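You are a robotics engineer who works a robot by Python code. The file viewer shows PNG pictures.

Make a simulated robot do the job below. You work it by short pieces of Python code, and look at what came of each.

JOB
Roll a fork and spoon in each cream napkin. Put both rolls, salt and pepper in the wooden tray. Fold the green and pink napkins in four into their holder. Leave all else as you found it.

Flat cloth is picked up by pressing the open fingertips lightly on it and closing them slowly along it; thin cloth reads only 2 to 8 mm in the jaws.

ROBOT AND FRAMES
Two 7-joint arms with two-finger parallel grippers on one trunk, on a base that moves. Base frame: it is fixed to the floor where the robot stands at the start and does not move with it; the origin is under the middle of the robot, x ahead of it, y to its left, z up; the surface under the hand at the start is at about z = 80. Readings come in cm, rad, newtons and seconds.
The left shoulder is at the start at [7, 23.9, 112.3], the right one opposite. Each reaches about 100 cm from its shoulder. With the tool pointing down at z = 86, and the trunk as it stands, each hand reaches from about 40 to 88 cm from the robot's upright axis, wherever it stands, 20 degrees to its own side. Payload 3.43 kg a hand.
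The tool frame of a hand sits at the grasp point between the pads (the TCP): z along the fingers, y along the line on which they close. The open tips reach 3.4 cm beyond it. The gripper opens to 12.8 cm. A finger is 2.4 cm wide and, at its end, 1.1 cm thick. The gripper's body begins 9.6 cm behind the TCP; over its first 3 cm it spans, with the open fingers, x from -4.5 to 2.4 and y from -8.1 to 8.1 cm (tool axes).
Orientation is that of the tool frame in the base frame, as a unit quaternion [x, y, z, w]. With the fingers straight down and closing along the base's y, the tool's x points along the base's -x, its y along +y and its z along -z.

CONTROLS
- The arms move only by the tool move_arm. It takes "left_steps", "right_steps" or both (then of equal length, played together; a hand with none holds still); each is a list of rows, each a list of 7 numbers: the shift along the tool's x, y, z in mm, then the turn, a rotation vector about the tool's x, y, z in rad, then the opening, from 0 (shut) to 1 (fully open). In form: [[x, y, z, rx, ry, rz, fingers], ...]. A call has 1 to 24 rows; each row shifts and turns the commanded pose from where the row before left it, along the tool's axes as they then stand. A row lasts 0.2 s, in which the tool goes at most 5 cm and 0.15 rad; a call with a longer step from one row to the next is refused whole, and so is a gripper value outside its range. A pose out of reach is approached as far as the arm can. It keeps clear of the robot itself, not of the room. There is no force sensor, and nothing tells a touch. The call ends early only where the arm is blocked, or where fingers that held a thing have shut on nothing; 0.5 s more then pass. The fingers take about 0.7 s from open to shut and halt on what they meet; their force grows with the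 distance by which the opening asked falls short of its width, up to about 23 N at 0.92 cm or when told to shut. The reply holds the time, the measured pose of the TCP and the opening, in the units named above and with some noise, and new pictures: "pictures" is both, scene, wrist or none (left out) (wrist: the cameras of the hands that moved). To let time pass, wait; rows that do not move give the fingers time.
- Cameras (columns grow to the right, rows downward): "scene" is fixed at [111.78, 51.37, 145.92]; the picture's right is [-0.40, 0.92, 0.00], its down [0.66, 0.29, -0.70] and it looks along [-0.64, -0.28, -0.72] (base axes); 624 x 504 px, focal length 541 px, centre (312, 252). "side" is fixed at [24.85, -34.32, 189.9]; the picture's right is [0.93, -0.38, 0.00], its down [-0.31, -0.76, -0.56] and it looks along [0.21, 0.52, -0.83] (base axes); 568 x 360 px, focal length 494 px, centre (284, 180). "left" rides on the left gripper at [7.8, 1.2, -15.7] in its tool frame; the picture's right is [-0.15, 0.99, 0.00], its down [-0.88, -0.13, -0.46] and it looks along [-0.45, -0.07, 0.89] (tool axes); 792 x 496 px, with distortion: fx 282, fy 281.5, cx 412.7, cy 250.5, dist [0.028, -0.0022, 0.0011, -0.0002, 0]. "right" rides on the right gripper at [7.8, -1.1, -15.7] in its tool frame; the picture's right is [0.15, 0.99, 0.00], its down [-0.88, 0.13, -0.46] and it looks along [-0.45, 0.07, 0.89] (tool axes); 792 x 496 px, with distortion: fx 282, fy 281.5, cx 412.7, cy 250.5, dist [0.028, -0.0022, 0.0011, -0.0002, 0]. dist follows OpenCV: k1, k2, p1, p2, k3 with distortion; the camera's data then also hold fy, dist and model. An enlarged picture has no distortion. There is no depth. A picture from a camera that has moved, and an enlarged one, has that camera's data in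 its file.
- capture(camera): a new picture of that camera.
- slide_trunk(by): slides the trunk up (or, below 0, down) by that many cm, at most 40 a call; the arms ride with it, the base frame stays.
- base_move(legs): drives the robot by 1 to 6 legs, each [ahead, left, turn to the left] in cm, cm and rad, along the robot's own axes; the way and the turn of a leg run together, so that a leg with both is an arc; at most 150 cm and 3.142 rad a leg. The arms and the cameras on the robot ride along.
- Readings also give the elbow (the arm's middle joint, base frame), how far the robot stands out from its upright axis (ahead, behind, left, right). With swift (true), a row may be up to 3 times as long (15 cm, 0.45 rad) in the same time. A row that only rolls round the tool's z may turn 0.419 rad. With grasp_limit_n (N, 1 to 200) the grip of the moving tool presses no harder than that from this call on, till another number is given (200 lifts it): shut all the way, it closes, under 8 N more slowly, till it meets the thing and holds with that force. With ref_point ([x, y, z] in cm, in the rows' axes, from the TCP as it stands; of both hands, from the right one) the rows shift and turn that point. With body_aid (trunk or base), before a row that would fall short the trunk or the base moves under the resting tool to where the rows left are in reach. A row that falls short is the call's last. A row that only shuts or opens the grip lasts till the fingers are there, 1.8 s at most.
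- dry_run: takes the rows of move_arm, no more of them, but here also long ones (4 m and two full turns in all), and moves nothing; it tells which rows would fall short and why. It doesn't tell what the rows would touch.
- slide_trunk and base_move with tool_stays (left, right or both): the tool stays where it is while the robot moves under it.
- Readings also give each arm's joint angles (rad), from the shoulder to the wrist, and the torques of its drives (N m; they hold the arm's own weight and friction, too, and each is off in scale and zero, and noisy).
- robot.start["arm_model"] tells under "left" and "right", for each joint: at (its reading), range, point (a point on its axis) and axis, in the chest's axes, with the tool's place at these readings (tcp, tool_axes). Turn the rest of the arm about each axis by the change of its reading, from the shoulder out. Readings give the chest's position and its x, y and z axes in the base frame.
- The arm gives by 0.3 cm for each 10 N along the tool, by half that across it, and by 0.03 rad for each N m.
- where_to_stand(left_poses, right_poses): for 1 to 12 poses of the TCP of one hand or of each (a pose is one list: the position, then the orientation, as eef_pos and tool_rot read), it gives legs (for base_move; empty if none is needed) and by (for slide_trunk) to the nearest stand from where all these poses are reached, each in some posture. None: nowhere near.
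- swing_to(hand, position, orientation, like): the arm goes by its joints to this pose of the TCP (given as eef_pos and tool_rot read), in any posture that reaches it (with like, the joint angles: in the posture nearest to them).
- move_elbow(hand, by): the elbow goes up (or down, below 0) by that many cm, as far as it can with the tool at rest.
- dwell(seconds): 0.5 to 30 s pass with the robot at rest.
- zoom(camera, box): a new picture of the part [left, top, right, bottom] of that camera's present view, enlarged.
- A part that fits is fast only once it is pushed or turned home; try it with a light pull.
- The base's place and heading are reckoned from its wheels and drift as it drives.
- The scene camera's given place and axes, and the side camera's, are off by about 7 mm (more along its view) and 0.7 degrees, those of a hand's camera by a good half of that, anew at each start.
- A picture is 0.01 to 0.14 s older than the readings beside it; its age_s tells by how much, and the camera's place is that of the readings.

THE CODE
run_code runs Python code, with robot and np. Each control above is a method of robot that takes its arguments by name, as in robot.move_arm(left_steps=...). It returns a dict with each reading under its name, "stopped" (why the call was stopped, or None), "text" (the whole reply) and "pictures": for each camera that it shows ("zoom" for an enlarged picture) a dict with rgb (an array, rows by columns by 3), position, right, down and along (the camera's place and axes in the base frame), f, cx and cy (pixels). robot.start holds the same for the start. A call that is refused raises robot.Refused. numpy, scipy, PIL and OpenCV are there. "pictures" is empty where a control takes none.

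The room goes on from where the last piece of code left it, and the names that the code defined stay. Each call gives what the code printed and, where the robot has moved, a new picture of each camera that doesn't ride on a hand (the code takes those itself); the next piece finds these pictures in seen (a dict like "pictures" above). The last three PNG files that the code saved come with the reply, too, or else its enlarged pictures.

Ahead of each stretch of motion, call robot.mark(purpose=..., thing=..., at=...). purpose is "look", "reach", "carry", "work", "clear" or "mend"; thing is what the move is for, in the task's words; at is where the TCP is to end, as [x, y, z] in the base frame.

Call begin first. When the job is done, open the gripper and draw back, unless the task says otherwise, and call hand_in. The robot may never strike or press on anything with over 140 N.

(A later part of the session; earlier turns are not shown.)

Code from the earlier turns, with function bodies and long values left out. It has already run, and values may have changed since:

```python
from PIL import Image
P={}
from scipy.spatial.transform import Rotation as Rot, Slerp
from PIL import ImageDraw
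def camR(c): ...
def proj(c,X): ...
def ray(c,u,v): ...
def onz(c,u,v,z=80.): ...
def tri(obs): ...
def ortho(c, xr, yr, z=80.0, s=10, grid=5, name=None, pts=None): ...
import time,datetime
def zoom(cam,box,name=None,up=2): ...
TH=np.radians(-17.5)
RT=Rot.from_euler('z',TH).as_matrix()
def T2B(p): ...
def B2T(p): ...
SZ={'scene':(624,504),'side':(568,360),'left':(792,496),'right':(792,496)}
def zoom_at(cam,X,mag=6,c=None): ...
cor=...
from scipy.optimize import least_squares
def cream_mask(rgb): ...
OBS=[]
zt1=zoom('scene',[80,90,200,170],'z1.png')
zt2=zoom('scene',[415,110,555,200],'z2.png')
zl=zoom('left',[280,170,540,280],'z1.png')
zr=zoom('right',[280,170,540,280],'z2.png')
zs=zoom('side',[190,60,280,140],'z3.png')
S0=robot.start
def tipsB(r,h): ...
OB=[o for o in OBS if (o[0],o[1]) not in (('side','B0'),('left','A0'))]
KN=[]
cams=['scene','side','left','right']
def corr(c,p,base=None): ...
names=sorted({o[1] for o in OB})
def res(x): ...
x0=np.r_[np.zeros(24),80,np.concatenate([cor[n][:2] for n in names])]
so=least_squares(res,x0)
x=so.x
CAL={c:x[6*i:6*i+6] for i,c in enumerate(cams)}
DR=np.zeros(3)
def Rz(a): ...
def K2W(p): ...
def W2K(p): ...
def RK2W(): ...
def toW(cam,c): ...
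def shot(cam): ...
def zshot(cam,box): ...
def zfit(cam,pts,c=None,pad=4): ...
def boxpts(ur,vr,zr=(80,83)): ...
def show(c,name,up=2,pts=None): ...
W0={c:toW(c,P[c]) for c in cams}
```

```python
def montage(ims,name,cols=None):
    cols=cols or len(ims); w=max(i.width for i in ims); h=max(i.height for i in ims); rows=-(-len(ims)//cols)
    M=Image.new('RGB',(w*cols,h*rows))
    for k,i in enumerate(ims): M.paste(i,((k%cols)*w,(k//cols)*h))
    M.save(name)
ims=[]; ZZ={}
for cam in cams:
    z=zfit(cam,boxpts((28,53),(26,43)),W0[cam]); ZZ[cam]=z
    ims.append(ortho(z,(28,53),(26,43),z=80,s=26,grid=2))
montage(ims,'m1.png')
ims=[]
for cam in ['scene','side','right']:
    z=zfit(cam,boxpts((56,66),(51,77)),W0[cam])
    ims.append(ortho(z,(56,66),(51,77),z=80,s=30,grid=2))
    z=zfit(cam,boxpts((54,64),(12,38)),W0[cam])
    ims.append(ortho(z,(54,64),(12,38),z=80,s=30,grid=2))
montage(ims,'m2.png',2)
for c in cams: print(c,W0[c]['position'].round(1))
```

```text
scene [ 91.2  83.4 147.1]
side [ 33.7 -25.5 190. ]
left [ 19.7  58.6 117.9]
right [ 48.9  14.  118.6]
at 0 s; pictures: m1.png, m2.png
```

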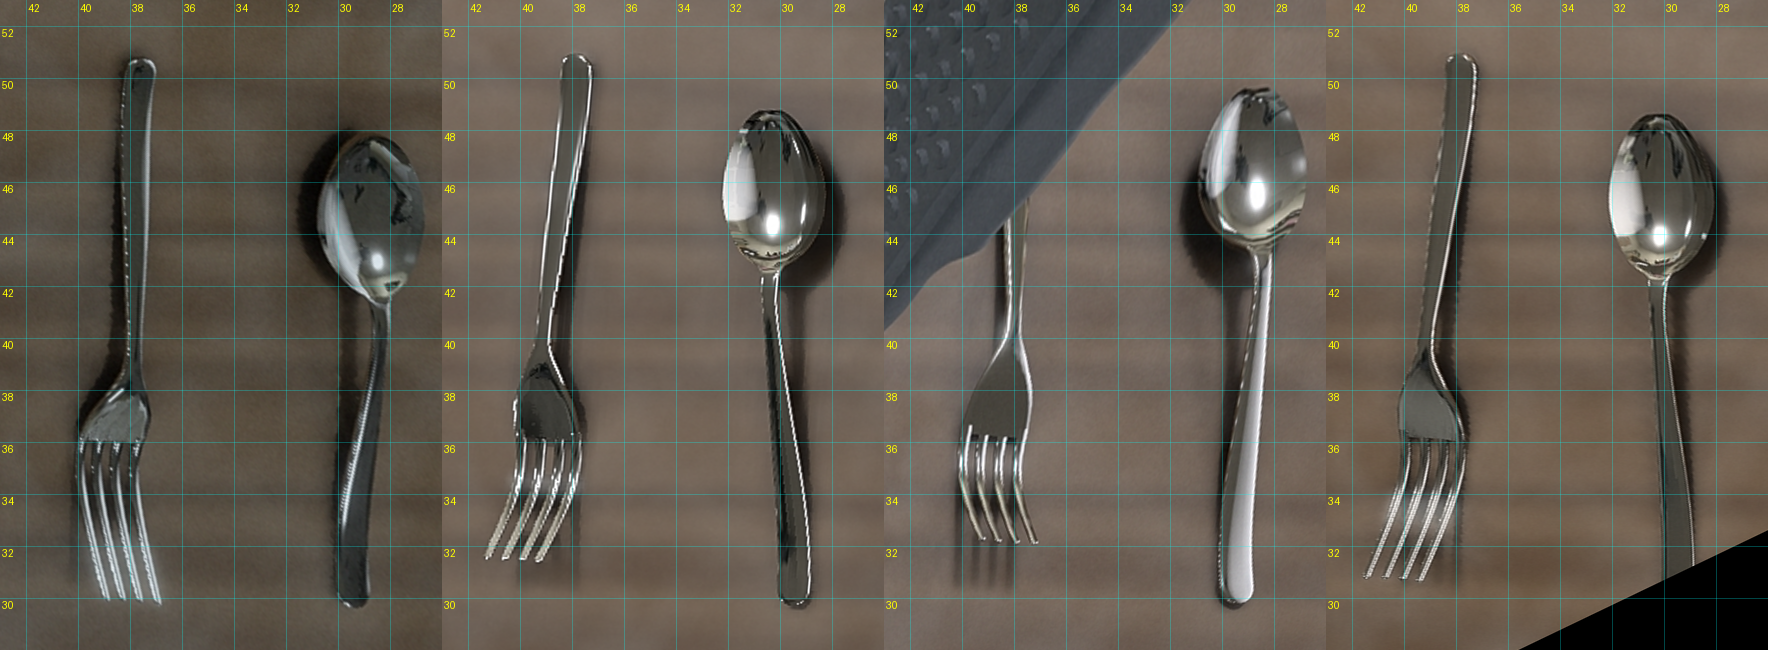

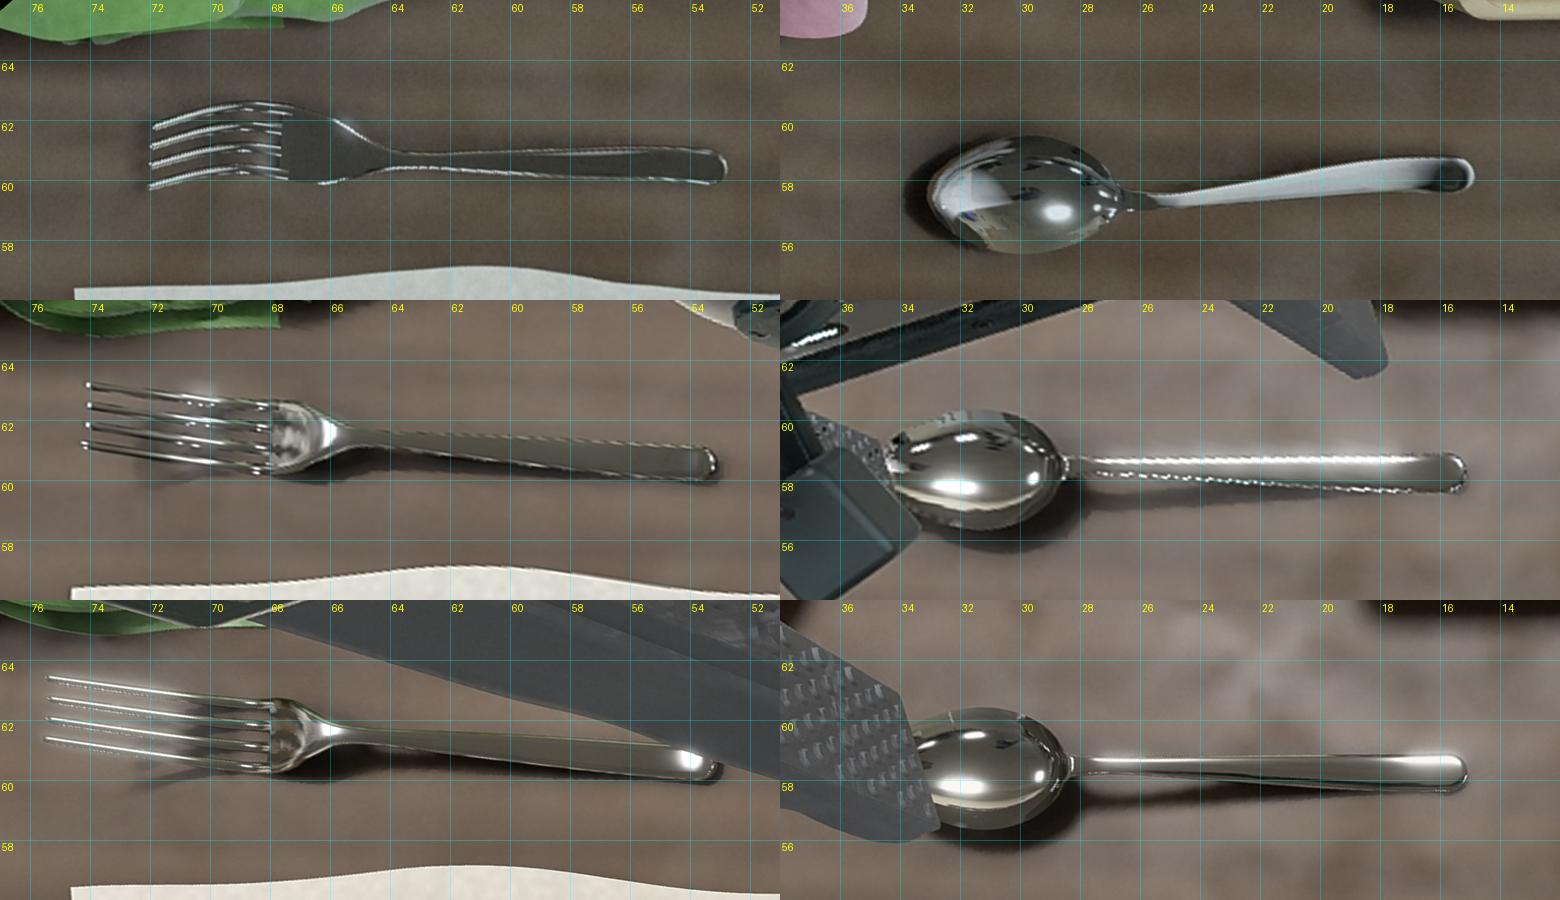

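```python
def tri_o(lst):
    A=np.zeros((3,3)); b=np.zeros(3); L=[]
    for c,p in lst:
        o=np.asarray(c['position']); p=np.r_[p,80.][:3]; d=p-o; d/=np.linalg.norm(d); M=np.eye(3)-np.outer(d,d); A+=M; b+=M@o; L.append((o,d))
    X=np.linalg.solve(A,b); return X.round(2),np.round([np.linalg.norm(np.cross(X-o,d)) for o,d in L],2)
sc,sd,lf,rt=[W0[c] for c in cams]
print('sp1 neck',tri_o([(sc,(41.4,28.4)),(sd,(42.6,30.4)),(lf,(43.3,28.5)),(rt,(42.3,30.2))]))
print('sp1 tip',tri_o([(sc,(47.7,28.8)),(sd,(48.75,30.3)),(lf,(49.6,28.8)),(rt,(48.6,30.3))]))
print('fk1 neck',tri_o([(sc,(38.8,38.0)),(sd,(39.6,39.2)),(lf,(40,38.1)),(rt,(39.6,39.3))]))
print('fk1 tip',tri_o([(sc,(29.9,37.9)),(sd,(31.5,40.3)),(lf,(32.2,38.3)),(rt,(30.75,40.45))]))
print('fk2 neck',tri_o([(sc,(60.7,64.0)),(sd,(61.45,65.2)),(rt,(61.55,65.7))]))
print('fk2 tip',tri_o([(sc,(60.8,72.0)),(sd,(62.2,74.1)),(rt,(62.4,75.4))]))
print('sp2 neck',tri_o([(sc,(57.3,26.6)),(sd,(58.4,28.5)),(rt,(58.45,28.3))]))

AM=robot.start['arm_model']
def fk(h,q):
    m=AM[h]; R=np.eye(3); t=np.zeros(3); pts=[]; axs=[]
    for i in range(7):
        a=R@np.array(m['axis'][i]); p=R@np.array(m['point'][i])+t; pts.append(p); axs.append(a)
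        Ri=Rot.from_rotvec(a/np.linalg.norm(a)*(q[i]-m['at'][i])).as_matrix()
        R=Ri@R; t=Ri@(t-p)+p
    return R@np.array(m['tcp'])+t, R@np.array(m['tool_axes']).T, np.array(pts), np.array(axs)
def ik(h,p,R,q0,it=200):
    q=np.array(q0,float); rg=np.array(AM[h]['range'])
    for _ in range(it):
        pp,RR,pts,axs=fk(h,q)
        e=np.r_[(p-pp)/30,Rot.from_matrix(R@RR.T).as_rotvec()]
        if np.abs(e).max()<1e-4: break
        J=np.vstack([np.cross(axs,pp-pts).T/30,axs.T])
        dq=J.T@np.linalg.solve(J@J.T+1e-3*np.eye(6),e); dq*=min(1,0.2/np.abs(dq).max())
        q=np.clip(q+dq,rg[:,0]+.02,rg[:,1]-.02)
    return q,np.linalg.norm(e[:3])*30,np.linalg.norm(e[3:]),pts
R0=np.diag([-1.,1,-1])
def ori(psi,tu=0,tv=0):
    # yaw psi (deg); tu: fingers lean to point toward +u (deg); tv: toward +v
    return Rot.from_euler('x',tv,degrees=True).as_matrix()@Rot.from_euler('y',-tu,degrees=True).as_matrix()@Rz(np.radians(psi))@R0
print(ori(0,30,0)[:,2],ori(0,0,30)[:,2])
for su in (-10,-14,-18):
  for h,p,o in (('left',(24,71,84),(-90,0)),('right',(24,50,84),(-90,0)),('left',(30,71,84),(-90,0)),('right',(30,50,84),(-90,0)),('left',(40,71,86),(-90,-30)),('right',(40,50,86),(-90,-30)),('left',(27,71,86),(-90,30)),('right',(27,50,86),(-90,30)),('right',(40,30,84),(0,0)),('left',(61,63,84),(-90,0)),('right',(35,59,84),(90,0)),('right',(35,59,84),(-90,0))):
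    pc=np.array(p)-np.array([su+.2,60,112.3])
    q,e1,e2,pts=ik(h,pc,ori(*o),AM[h]['at'])
    print(su,h,p,o,q.round(2),round(e1,2),round(e2,3),(pts[3]+[su,60,112.3]).round())
```

```text
sp1 neck (array([42.48, 29.62, 81.43]), array([0.04, 0.05, 0.06, 0.06]))
sp1 tip (array([48.58, 29.77, 81.23]), array([0.09, 0.08, 0.04, 0.03]))
fk1 neck (array([39.61, 38.65, 80.93]), array([0.07, 0.06, 0.11, 0.22]))
fk1 tip (array([31.58, 39.21, 81.82]), array([0.06, 0.05, 0.06, 0.02]))
fk2 neck (array([61.19, 64.31, 81.06]), array([0.01, 0.02, 0.02]))
fk2 tip (array([61.7 , 72.33, 81.95]), array([0.02, 0.01, 0.02]))
sp2 neck (array([58.07, 27.79, 81.44]), array([0.05, 0.01, 0.04]))
[ 0.5        0.        -0.8660254] [ 0.         0.5       -0.8660254]
-10 left (24, 71, 84) (-90, 0) [ 1.92  0.4  -2.15  2.49  1.4  -1.06  0.51] 1.85 0.04 [ 35.  98. 125.]
-10 right (24, 50, 84) (-90, 0) [ 1.58  0.48 -1.77  2.49 -1.72  1.45  0.47] 0.83 0.022 [ 36.  19. 112.]
-10 left (30, 71, 84) (-90, 0) [ 1.92  0.45 -2.15  2.37  1.5  -1.05  0.27] 0.0 0.0 [ 35. 100. 125.]
-10 right (30, 50, 84) (-90, 0) [ 1.58  0.53 -1.75  2.35 -1.68  1.44  0.26] 0.0 0.0 [ 35.  17. 112.]
-10 left (40, 71, 86) (-90, -30) [ 1.77  0.42 -2.04  1.66  2.21 -1.42 -0.54] 0.0 0.0 [ 36.  98. 119.]
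-10 right (40, 50, 86) (-90, -30) [ 1.59  0.45 -1.76  1.65 -1.08  1.59 -0.41] 0.0 0.0 [ 37.  20. 112.]
-10 left (27, 71, 86) (-90, 30) [ 1.92  0.23 -2.21  2.49  0.87 -1.5   1.05] 10.97 0.275 [ 37.  91. 125.]
-10 right (27, 50, 86) (-90, 30) [ 1.48  0.36 -1.78  2.49 -2.2   1.93  0.76] 7.4 0.246 [ 38.  24. 108.]
-10 right (40, 30, 84) (0, 0) [ 1.5   1.01 -1.63  2.12 -1.66  1.5  -2.03] 0.0 0.0 [ 22.   1. 110.]
-10 left (61, 63, 84) (-90, 0) [ 1.71  0.15 -2.01  1.17  1.88 -1.25 -0.64] 0.0 0.0 [ 39.  87. 117.]
-10 right (35, 59, 84) (90, 0) [ 1.49  0.32 -1.62  2.08 -1.67  1.54 -2.95] 0.0 0.0 [ 38.  25. 109.]
-10 right (35, 59, 84) (-90, 0) [ 1.59  0.31 -1.74  2.08 -1.63  1.42  0.2 ] 0.0 0.0 [ 38.  26. 113.]
-14 left (24, 71, 84) (-90, 0) [ 1.92  0.44 -2.15  2.43  1.47 -1.05  0.35] 0.0 0.0 [ 31.  99. 125.]
-14 right (24, 50, 84) (-90, 0) [ 1.58  0.52 -1.76  2.41 -1.69  1.45  0.33] 0.0 0.0 [ 31.  17. 112.]
-14 left (30, 71, 84) (-90, 0) [ 1.91  0.46 -2.15  2.25  1.56 -1.05  0.13] 0.0 0.0 [ 30. 100. 124.]
-14 right (30, 50, 84) (-90, 0) [ 1.58  0.54 -1.74  2.24 -1.66  1.44  0.13] 0.0 0.0 [ 31.  17. 112.]
-14 left (40, 71, 86) (-90, -30) [ 1.74  0.38 -2.03  1.5   2.22 -1.48 -0.63] 0.0 0.0 [ 33.  97. 118.]
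-14 right (40, 50, 86) (-90, -30) [ 1.58  0.4  -1.75  1.49 -1.09  1.65 -0.51] 0.0 0.0 [ 33.  22. 112.]
-14 left (27, 71, 86) (-90, 30) [ 1.93  0.29 -2.23  2.49  0.87 -1.4   0.91] 6.91 0.165 [ 32.  94. 126.]
-14 right (27, 50, 86) (-90, 30) [ 1.48  0.43 -1.75  2.49 -2.22  1.84  0.59] 4.59 0.143 [ 33.  21. 108.]
-14 right (40, 30, 84) (0, 0) [ 1.51  0.96 -1.62  1.99 -1.65  1.49 -2.1 ] 0.0 0.0 [ 20.   3. 110.]
-14 left (61, 63, 84) (-90, 0) [ 1.67  0.08 -2.    0.93  1.91 -1.3  -0.79] 0.0 0.0 [ 35.  84. 115.]
-14 right (35, 59, 84) (90, 0) [ 1.65  0.31 -1.8   1.97 -1.58  1.35 -2.98] 0.0 0.075 [ 34.  26. 115.]
-14 right (35, 59, 84) (-90, 0) [ 1.59  0.32 -1.73  1.97 -1.61  1.42  0.08] 0.0 0.0 [ 34.  26. 113.]
-18 left (24, 71, 84) (-90, 0) [ 1.92  0.46 -2.15  2.31  1.53 -1.05  0.2 ] 0.0 0.0 [ 26. 100. 124.]
-18 right (24, 50, 84) (-90, 0) [ 1.58  0.54 -1.75  2.3  -1.67  1.44  0.19] 0.0 0.0 [ 27.  17. 112.]
-18 left (30, 71, 84) (-90, 0) [ 1.9   0.47 -2.14  2.13  1.62 -1.07 -0.  ] 0.0 0.0 [ 26. 101. 124.]
-18 right (30, 50, 84) (-90, 0) [ 1.58  0.54 -1.73  2.12 -1.64  1.44  0.01] 0.0 0.0 [ 27.  17. 112.]
-18 left (40, 71, 86) (-90, -30) [ 1.72  0.32 -2.02  1.33  2.23 -1.56 -0.72] 0.0 0.0 [ 30.  95. 117.]
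-18 right (40, 50, 86) (-90, -30) [ 1.57  0.34 -1.75  1.31 -1.09  1.71 -0.61] 0.0 0.0 [ 30.  25. 112.]
-18 left (27, 71, 86) (-90, 30) [ 1.94  0.35 -2.23  2.49  0.88 -1.32  0.77] 2.43 0.056 [ 28.  96. 126.]
-18 right (27, 50, 86) (-90, 30) [ 1.49  0.48 -1.72  2.49 -2.23  1.76  0.45] 1.28 0.038 [ 28.  19. 109.]
-18 right (40, 30, 84) (0, 0) [ 1.51  0.9  -1.62  1.85 -1.63  1.49 -2.18] 0.0 0.0 [ 18.   4. 110.]
-18 left (61, 63, 84) (-90, 0) [ 1.6  -0.05 -1.98  0.57  1.94 -1.38 -0.99] 0.0 0.0 [ 31.  79. 113.]
-18 right (35, 59, 84) (90, 0) [ 1.62  0.3  -1.77  1.85 -1.57  1.38 -2.98] 0.0 0.194 [ 30.  26. 114.]
-18 right (35, 59, 84) (-90, 0) [ 1.58  0.31 -1.72  1.85 -1.59  1.43 -0.03] 0.0 0.0 [ 30.  26. 113.]
at 0 s; pictures: none, as the robot has not moved
```

```python
from scipy.interpolate import PchipInterpolator
S=robot.start; CMD={}; PAR={}; LOG=[]
def upd(r):
    global S
    S=r; LOG.append({k:v for k,v in r.items() if k not in('pictures','text')})
    if r.get('stopped'): print('STOPPED:',r['stopped'])
    return r
def meas(h,r=None):
    r=r or S
    R=RK2W()@Rot.from_quat(r[h+'_tool_rot']).as_matrix()
    return K2W(r[h+'_eef_pos'])+3.4*R[:,2],R
def params(R,psi0=0):
    z=R[:,2]; tu=np.degrees(np.arcsin(np.clip(z[0],-1,1))); tv=np.degrees(np.arctan2(z[1],-z[2]))
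    M=(ori(0,tu,tv)@R0.T).T@R@R0.T; psi=np.degrees(np.arctan2(M[1,0],M[0,0]))
    psi+=360*np.round((psi0-psi)/360)
    return psi,tu,tv
def sync(hs=('left','right'),keepg=True):
    for h in hs:
        p,R=meas(h); old=PAR.get(h)
        g=old[6] if (old is not None and keepg) else S[h+'_gripper_width']
        PAR[h]=np.r_[p,params(R,old[3] if old is not None else 0),g]
def state():
    for h in('left','right'):
        p,R=meas(h); pr=params(R,PAR[h][3])
        print(h,'tip',p.round(2),'ori',np.round(pr,1),'w',S[h+'_gripper_width'],'| err',(p-PAR[h][:3]).round(2),'q',np.round(S[h+'_joint angles'],2))
    b=S['robot x, y, heading']; print('base',K2W([b[0],b[1],0])[:2].round(1),round(np.degrees(b[2]-TH+DR[2]),2),'t',S['clock'])
def mark(purpose,thing,tip):
    robot.mark(purpose=purpose,thing=thing,at=[round(float(a),1) for a in W2K(np.array(tip[:3],float)+[0,0,3.4])])
def drive_to(u,v,hd=0,**kw):
    b=S['robot x, y, heading']; tgt=W2K([u,v,0]); th=np.radians(hd)+TH-DR[2]-b[2]
    d=Rz(-b[2])@(tgt-[b[0],b[1],0])
    if abs(th)>1e-4:
        V=np.array([[np.sin(th),-(1-np.cos(th))],[1-np.cos(th),np.sin(th)]])/th; d=np.linalg.solve(V,d[:2])
    leg=[float(d[0]),float(d[1]),float(th)]; print('leg',np.round(leg,3))
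    r=upd(robot.base_move(legs=[leg],**kw)); sync(); return r
sync(keepg=False); state()
mark('reach','fork and spoon',(61,62,80.3))
r=drive_to(-15,60.5); print(r['text']); state()
```

```text
left tip [27.09 59.5  99.7 ] ori [17.7  0.1  0. ] w 12.8 | err [0. 0. 0.] q [ 2.53  1.38 -2.23  2.05  1.84 -1.75  0.64]
right tip [55.62 17.42 99.61] ori [17.4  0.   0. ] w 12.8 | err [0. 0. 0.] q [ 1.79  0.27 -1.48  1.62 -1.36  1.7  -1.77]
base [0.1 0.5] 17.44 t 0.0
leg [-5.799 61.869 -0.304]
clock: 4.0
left_eef_pos: [60.21, 95.72, 103.06]
left_tool_rot: [0.151, 0.988, -0.001, 0.0]
left_gripper_width: 12.8
left_joint angles: [2.527, 1.375, -2.227, 2.046, 1.847, -1.749, 0.639]
left_joint torques: [10.99, -12.47, 6.04, -3.1, 0.06, -0.09, -0.08]
left_elbow: [37.8, 120.5, 120.0]
right_eef_pos: [59.41, 44.93, 103.01]
right_tool_rot: [0.153, 0.988, -0.001, -0.001]
right_gripper_width: 12.8
right_joint angles: [1.789, 0.269, -1.485, 1.616, -1.354, 1.702, -1.772]
right_joint torques: [32.42, -0.18, 12.33, -2.23, -0.01, 0.11, -0.21]
right_elbow: [40.0, 17.3, 121.7]
trunk travel left (down, up): [-60.3, 33.7]
robot x, y, heading: [3.78, 62.78, -0.305]
stands out: [63.0, 30.0, 74.0, 39.0]
chest position: [4.29, 62.66, 112.27]
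chest axes: [[0.9533, -0.3018, -0.0036], [0.3018, 0.9534, -0.0022], [0.0041, 0.001, 1.0]]
left tip [ 28.64 109.39  99.66] ori [ 0.1  0.  -0.1] w 12.8 | err [0. 0. 0.] q [ 2.53  1.38 -2.23  2.05  1.85 -1.75  0.64]
right tip [43.14 60.71 99.61] ori [-0.1 -0.1 -0.1] w 12.8 | err [0. 0. 0.] q [ 1.79  0.27 -1.48  1.62 -1.35  1.7  -1.77]
base [-15.3  61. ] 0.02 t 4.0
at 4 s; pictures: scene, side
```

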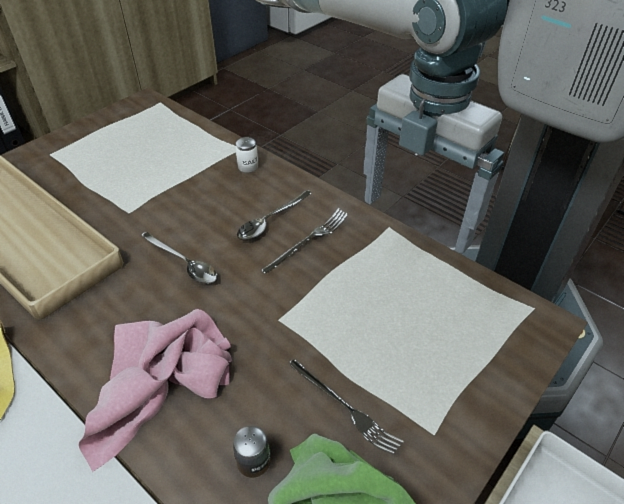

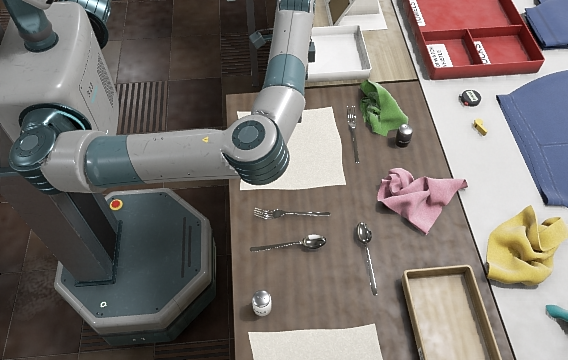

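```python
state()
cl=shot('left'); cr=shot('right')
show(cl,'l.png'); show(cr,'r.png')
ortho(cr,(22,72),(10,90),s=20,name='o1.png',pts=[(28.1,75.13),(27.98,47.11),(56.28,46.48),(56.39,74.54),(50.85,37.75),(29.7,29.45)])
```

```text
left tip [ 28.64 109.39  99.66] ori [ 0.1  0.  -0.1] w 12.8 | err [0. 0. 0.] q [ 2.53  1.38 -2.23  2.05  1.85 -1.75  0.64]
right tip [43.14 60.71 99.61] ori [-0.1 -0.1 -0.1] w 12.8 | err [0. 0. 0.] q [ 1.79  0.27 -1.48  1.62 -1.35  1.7  -1.77]
base [-15.3  61. ] 0.02 t 4.0
at 4 s; pictures: l.png, r.png, o1.png
```

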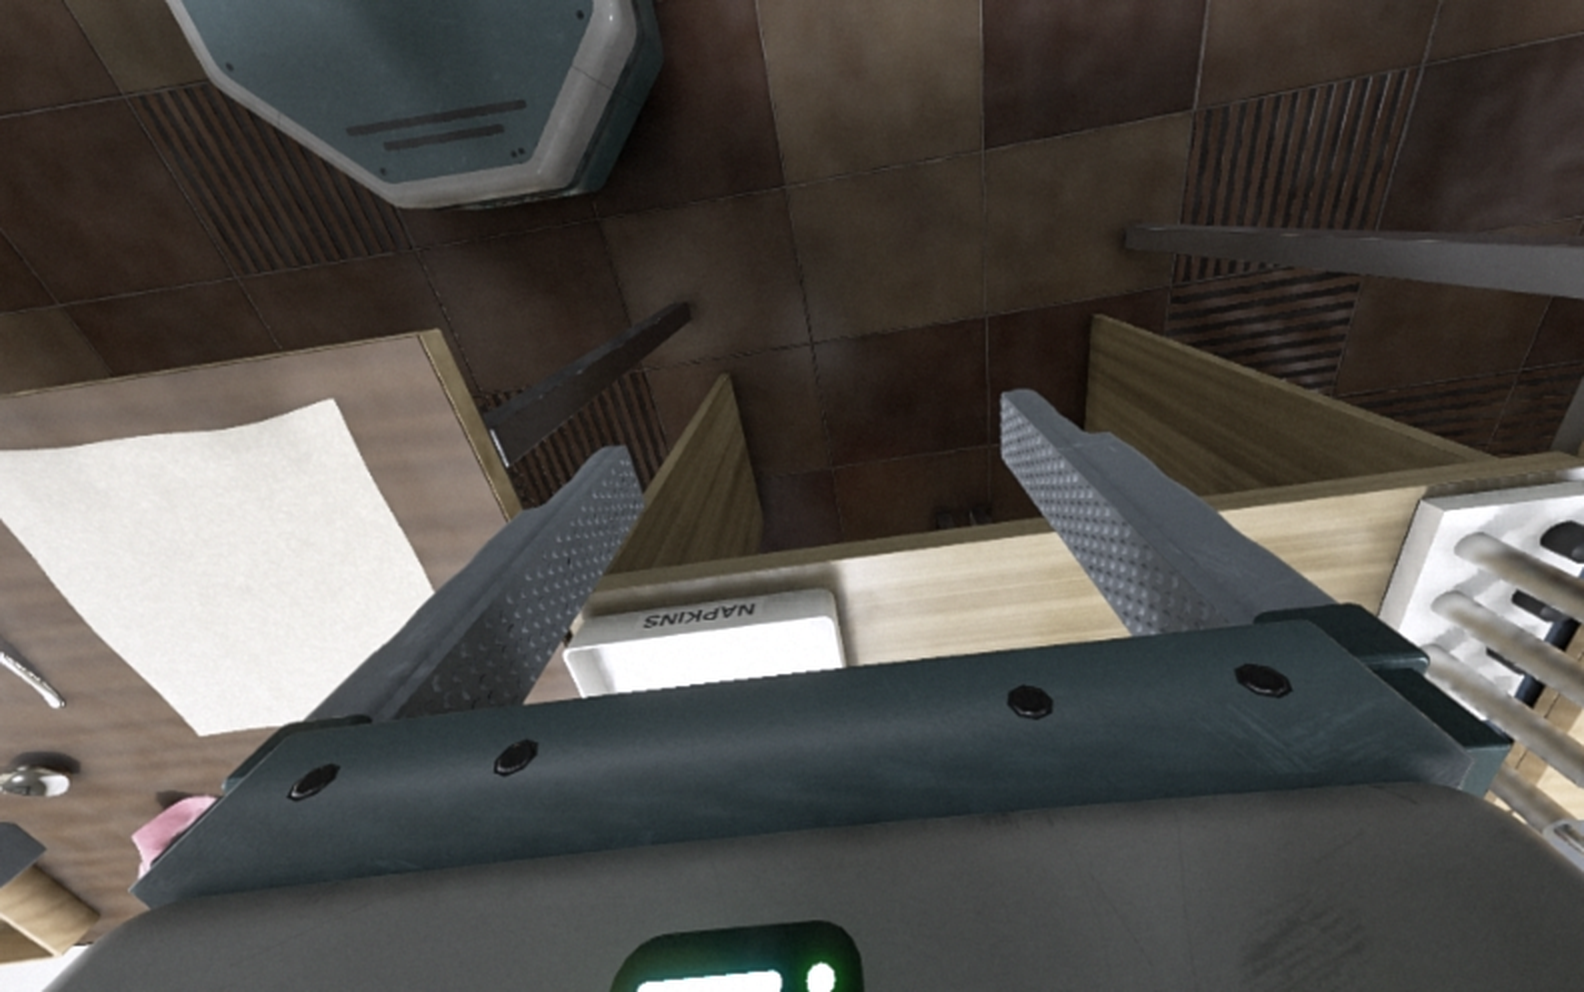

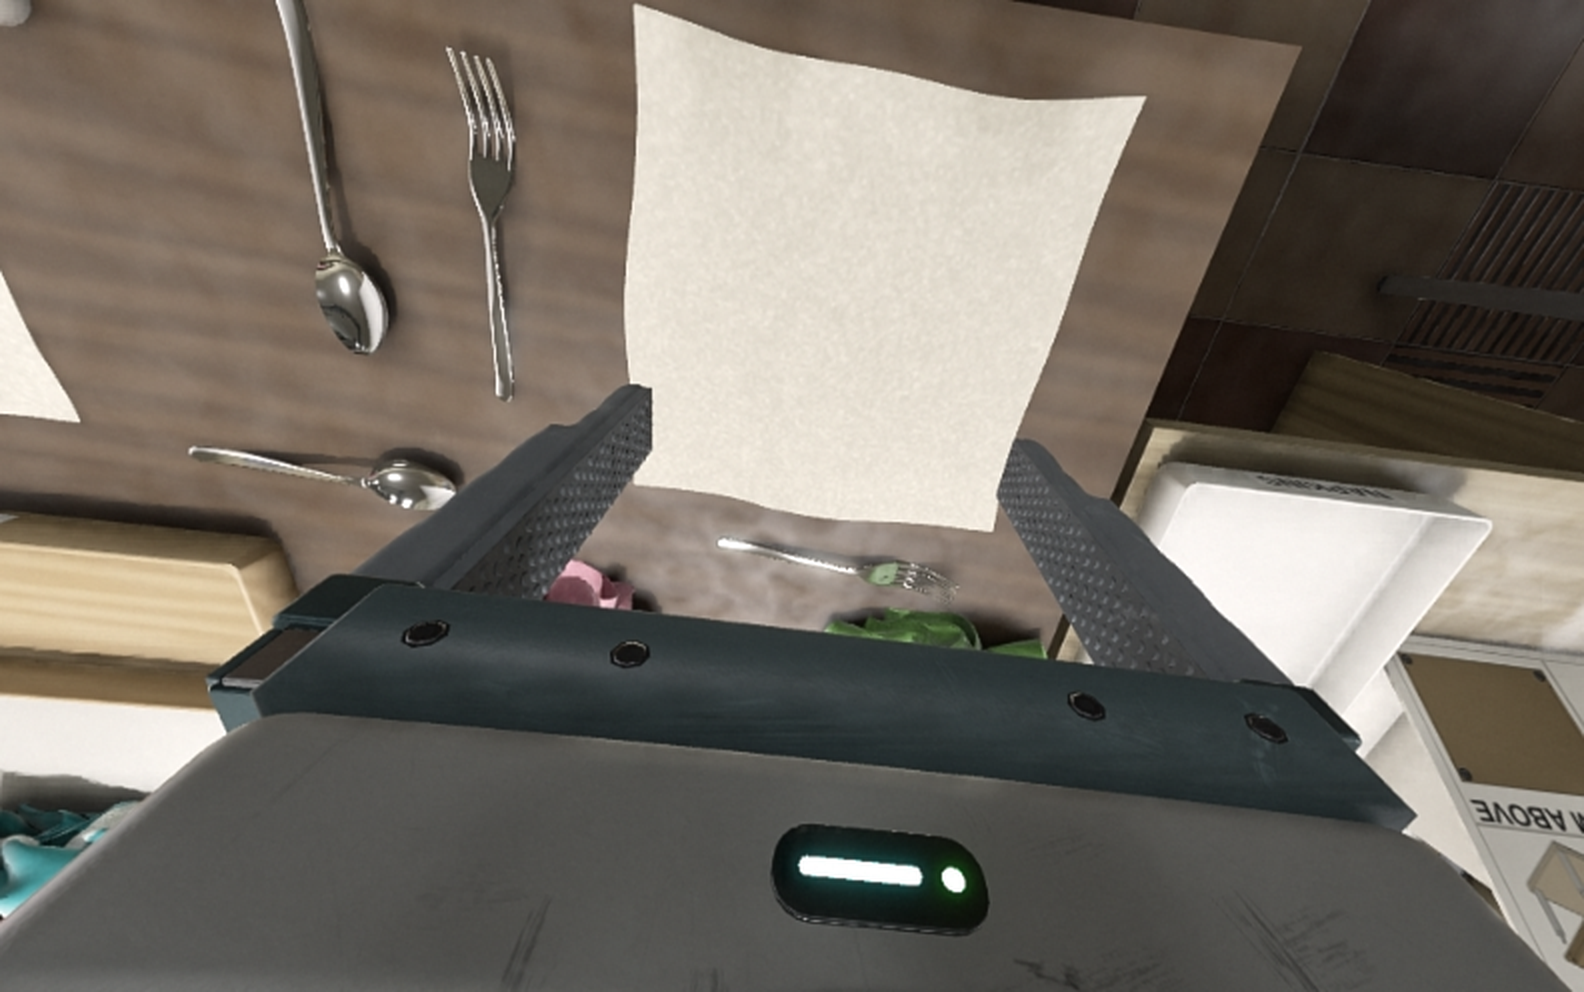

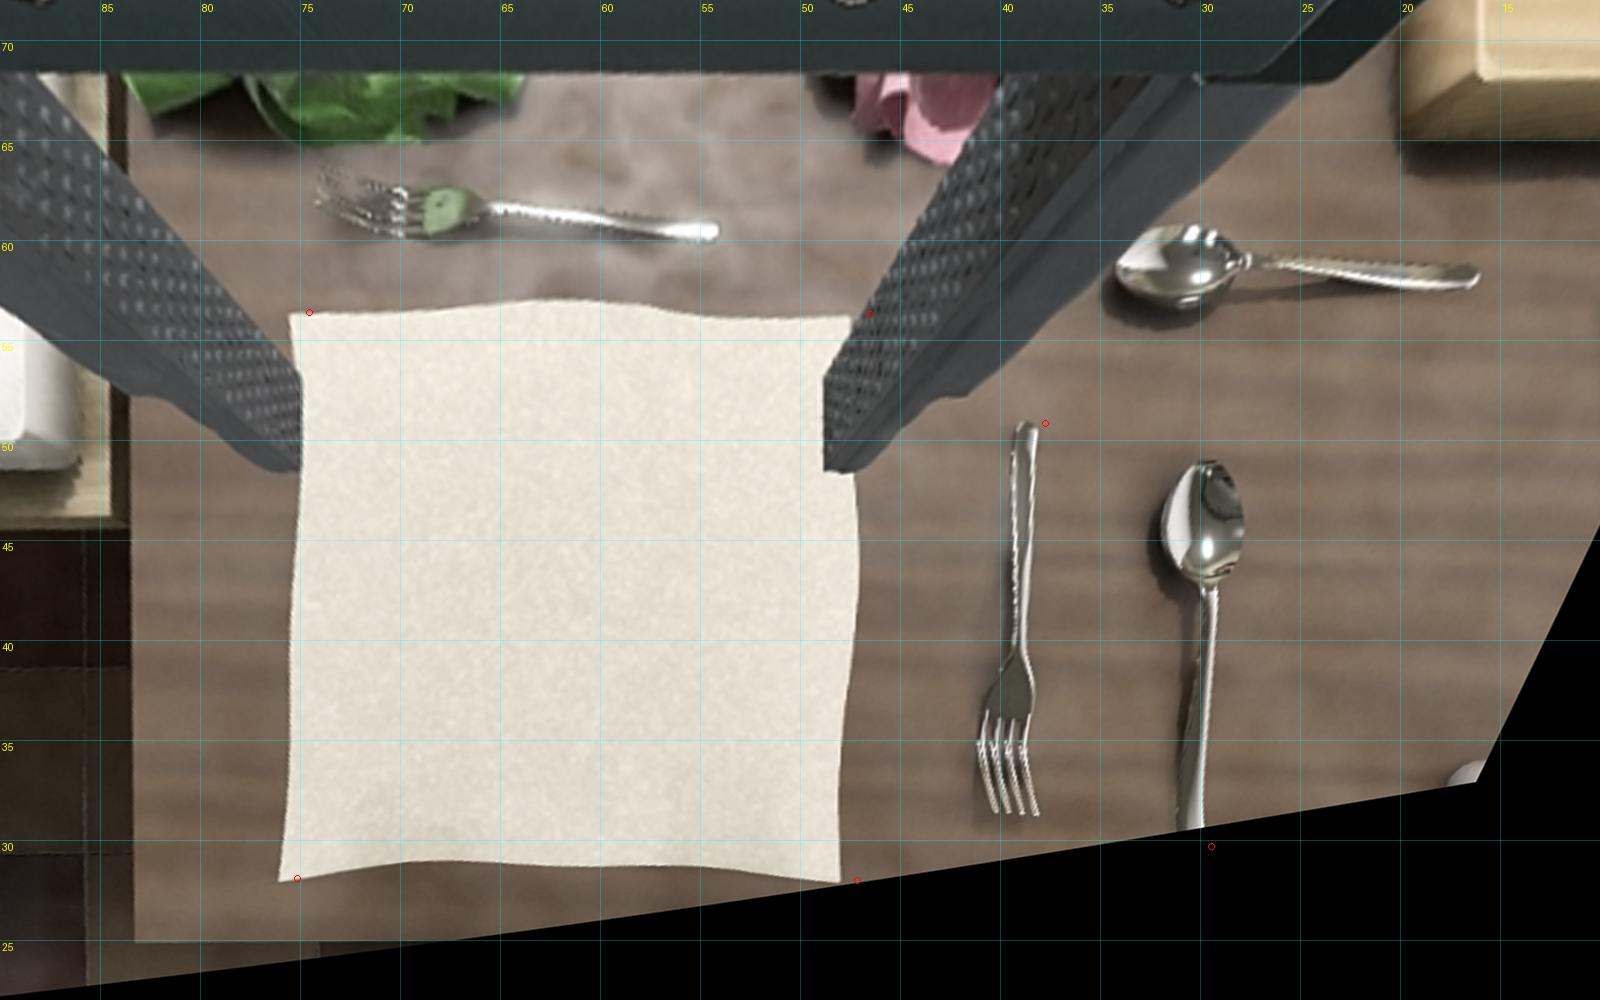

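```python
z=zshot('right',[660,290,792,470]); I=Image.fromarray(z['rgb']).rotate(180); I.resize((I.width*2,I.height*2),Image.LANCZOS).save('z1.png')
z=zshot('left',[660,200,792,470]); I=Image.fromarray(z['rgb']).rotate(180); I.resize((I.width*2,I.height*2),Image.LANCZOS).save('z2.png')
DR[:]=[0.1,-0.93,0]; sync(); state()
```

```text
left tip [ 28.74 108.46  99.66] ori [ 0.1  0.  -0.1] w 12.8 | err [0. 0. 0.] q [ 2.53  1.38 -2.23  2.05  1.85 -1.75  0.64]
right tip [43.24 59.78 99.61] ori [-0.1 -0.1 -0.1] w 12.8 | err [0. 0. 0.] q [ 1.79  0.27 -1.48  1.62 -1.35  1.7  -1.77]
base [-15.2  60.1] 0.02 t 4.0
at 4 s; pictures: z1.png, z2.png
```

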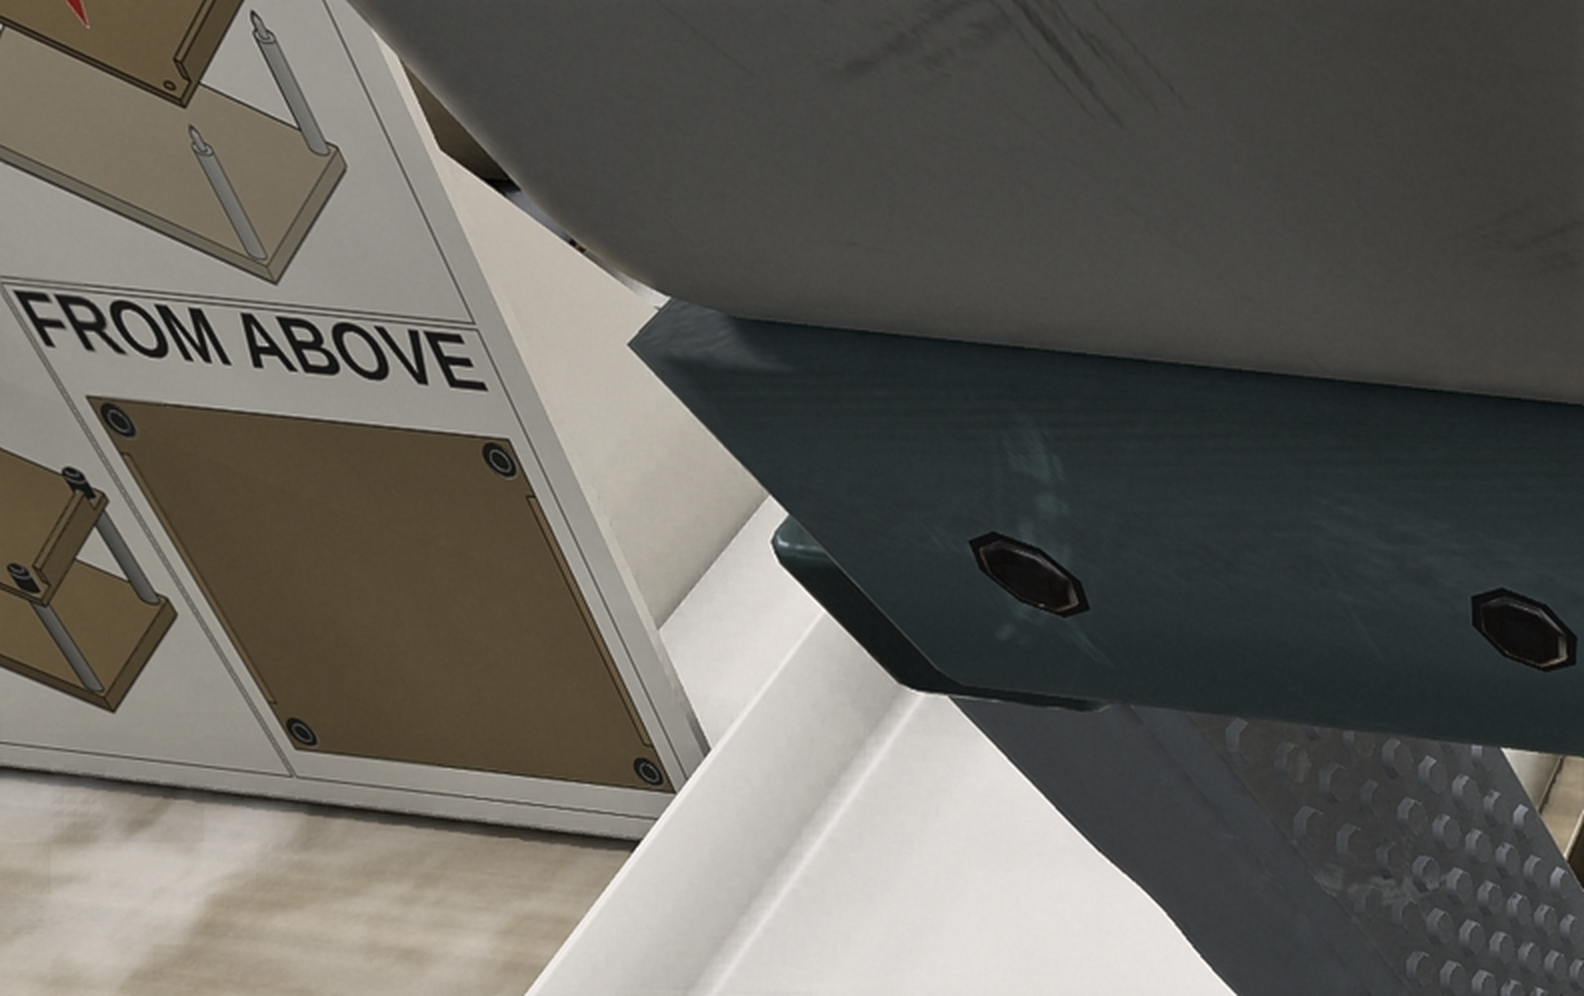

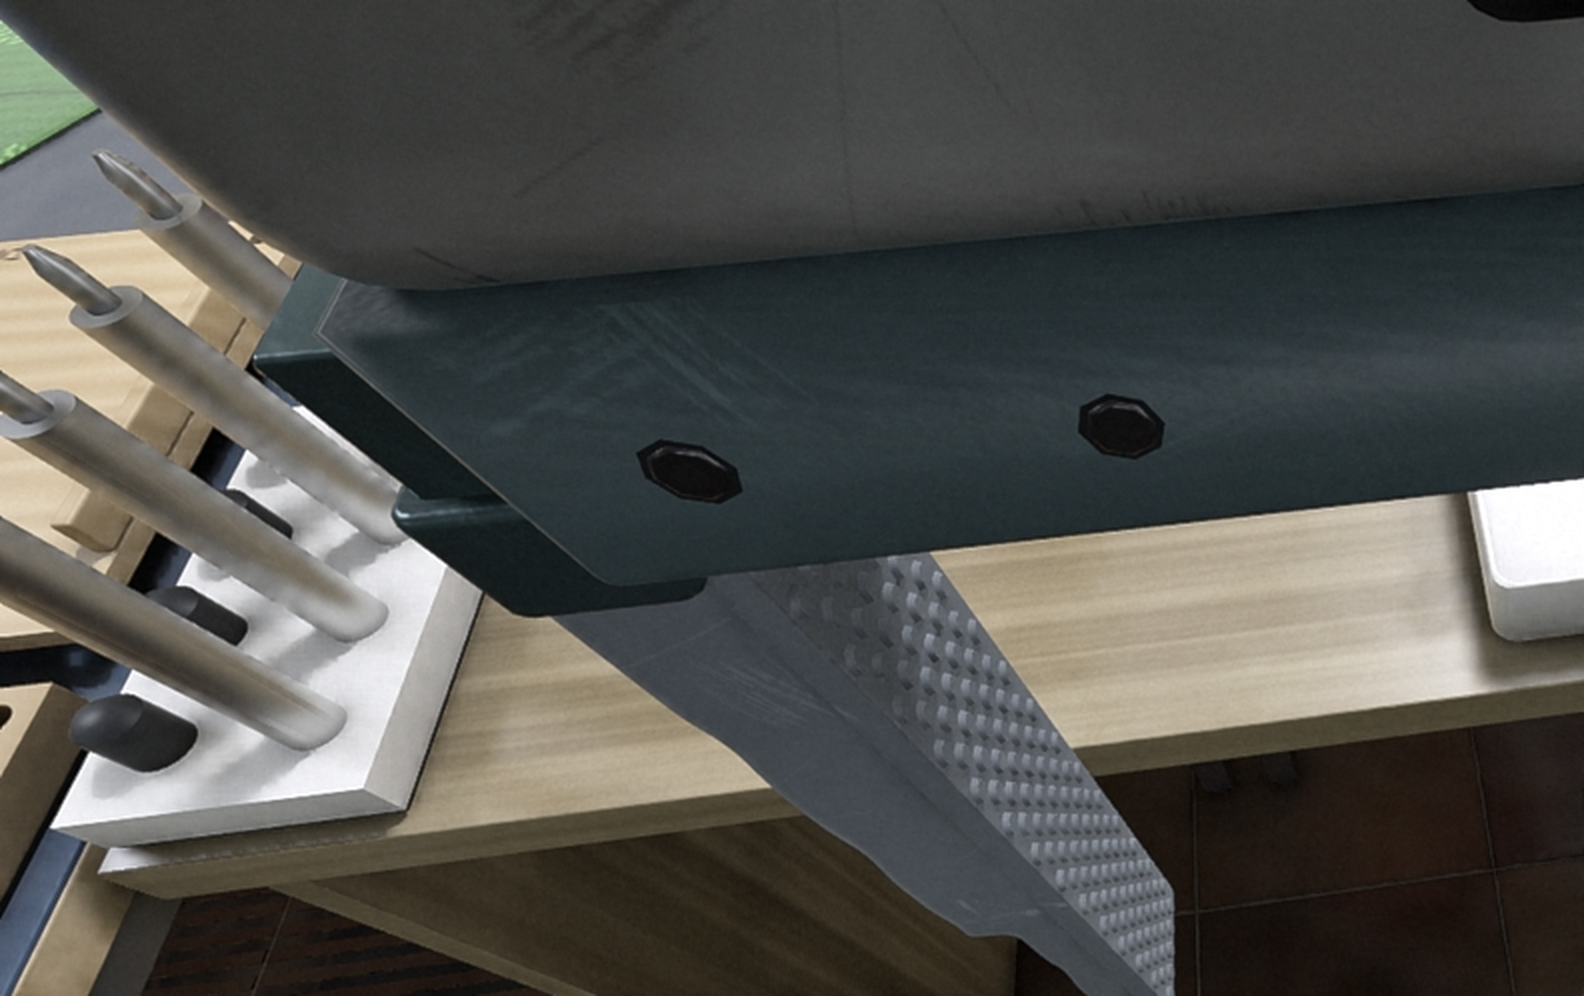

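```python
def tcp_of(x):
    R=ori(*x[3:6]); return np.asarray(x[:3])-3.4*R[:,2],R
def rows_of(seq):
    out=[]
    for a,b in zip(seq[:-1],seq[1:]):
        pa,Ra=tcp_of(a); pb,Rb=tcp_of(b)
        out.append([float(v) for v in np.r_[Ra.T@(pb-pa)*10,Rot.from_matrix(Ra.T@Rb).as_rotvec(),np.clip(b[6]/12.8,0,1)]])
    return out
def path(h,wps):
    # wps: list of (n_rows, [u,v,z,psi,tu,tv,w]) ; None keeps the value before
    X=[PAR[h].copy()]; T=[0]
    for n,x in wps:
        x=list(x)+[None]*(7-len(x)); X.append(np.array([X[-1][i] if x[i] is None else x[i] for i in range(7)],float)); T.append(T[-1]+n)
    X=np.array(X); T=np.array(T,float)
    if len(T)==2:
        s=np.arange(T[1]+1)/T[1]; s=0.6*s+0.4*(3*s**2-2*s**3)
        return list(X[0]+s[:,None]*(X[1]-X[0]))
    seq=PchipInterpolator(T,X)(np.arange(T[-1]+1))
    seq[:,6]=np.interp(np.arange(T[-1]+1),T,X[:,6])
    return list(seq)
def plan(L=None,R=None):
    seqs={h:path(h,w) for h,w in(('left',L),('right',R)) if w}
    n=max(len(s) for s in seqs.values())
    for s in seqs.values(): s+=[s[-1]]*(n-len(s))
    return seqs,{h:rows_of(s) for h,s in seqs.items()}
def go(L=None,R=None,dry=False,**kw):
    seqs,rows=plan(L,R); n=len(next(iter(rows.values())))
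    for h,r in rows.items():
        r=np.array(r); d=np.linalg.norm(r[:,:3],axis=1).max(); a=np.linalg.norm(r[:,3:6],axis=1).max()
        if dry: print(h,'rows',n,'max step',d.round(1),a.round(3))
        if not kw.get('swift'): assert dry or (d<=50 and a<=0.15),(h,d,a)
    if dry:
        if n>24:
            k=int(np.ceil(n/24)); idx=sorted(set(list(range(0,n,k))+[n])); rows={h:rows_of([s[i] for i in idx]) for h,s in seqs.items()}
        print(robot.dry_run(**{h+'_steps':r for h,r in rows.items()})['text']); return seqs
    for i in range(0,n,24):
        r=upd(robot.move_arm(**{h+'_steps':rr[i:i+24] for h,rr in rows.items()},pictures='none',**kw))
        for h in seqs: PAR[h]=np.array(seqs[h][min(i+24,n)])
        if r.get('stopped') or 'short' in r['text']:
            print(r['text']); break
    state(); return r
Lw=[(10,(49,78,95,-55,0,0,7)),(7,(61.05,62,86,-87,0,0,3.5))]
Rw=[(10,(52.5,37,95,-57,0,0,7)),(7,(58.1,25.3,86,-90,0,0,3.5))]
_=go(Lw,Rw,dry=True)
```

```text
left rows 17 max step 40.9 0.105
right rows 17 max step 27.8 0.108
every row is in reach
at 4 s; pictures: scene, side
```

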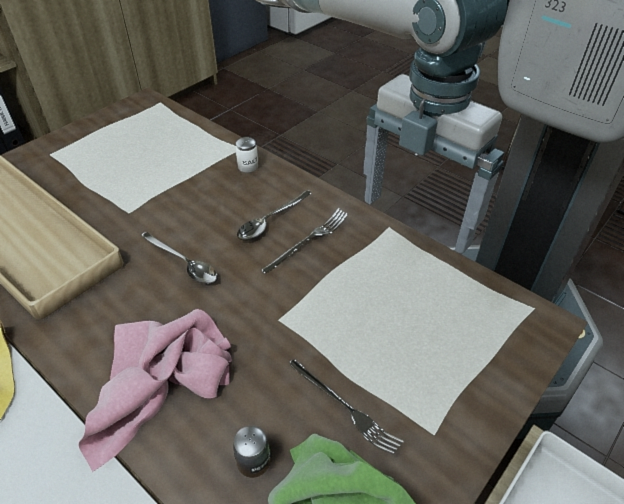

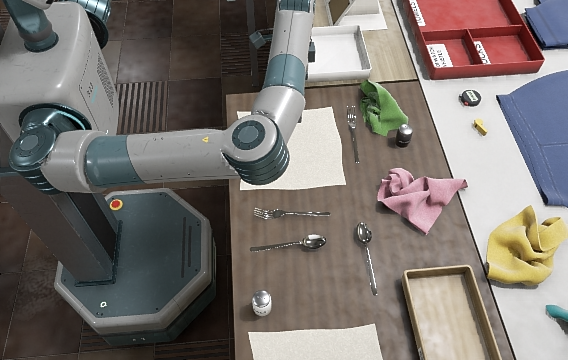

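```python
Lw=[(10,(49,78,95,-57,0,0,7)),(6,(61.05,62,85,-93.5,0,0,3.5))]
Rw=[(10,(52.5,37,95,-57,0,0,7)),(6,(58.1,25.3,85,-89.5,0,0,3.5))]
mark('reach','fork and spoon',(61.05,62,80.3))
t0=time.time(); r=go(Lw,Rw); print(time.time()-t0)
cl=shot('left'); cr=shot('right')
a=ortho(cl,(54,68),(50,76),z=81,s=40,grid=2,pts=[(61.19,64.31),(61.05,62)])
b=ortho(cr,(51,65),(12,38),z=81.4,s=40,grid=2,pts=[(58.07,27.79),(58.1,25.3)])
montage([a,b],'m1.png',1)
```

```text
left tip [60.91 61.85 85.09] ori [-93.5  -0.1   0.1] w 3.5 | err [-0.14 -0.15  0.09] q [ 1.71  0.06 -1.91  0.9   1.88 -1.4  -0.84]
right tip [58.01 25.2  85.08] ori [-89.6   0.    0. ] w 3.5 | err [-0.09 -0.1   0.08] q [ 1.61  0.7  -1.64  1.24 -1.53  1.53 -1.04]
base [-15.2  60.1] 0.02 t 8.6
3.76033353805542
at 9 s; pictures: scene, side, m1.png
```

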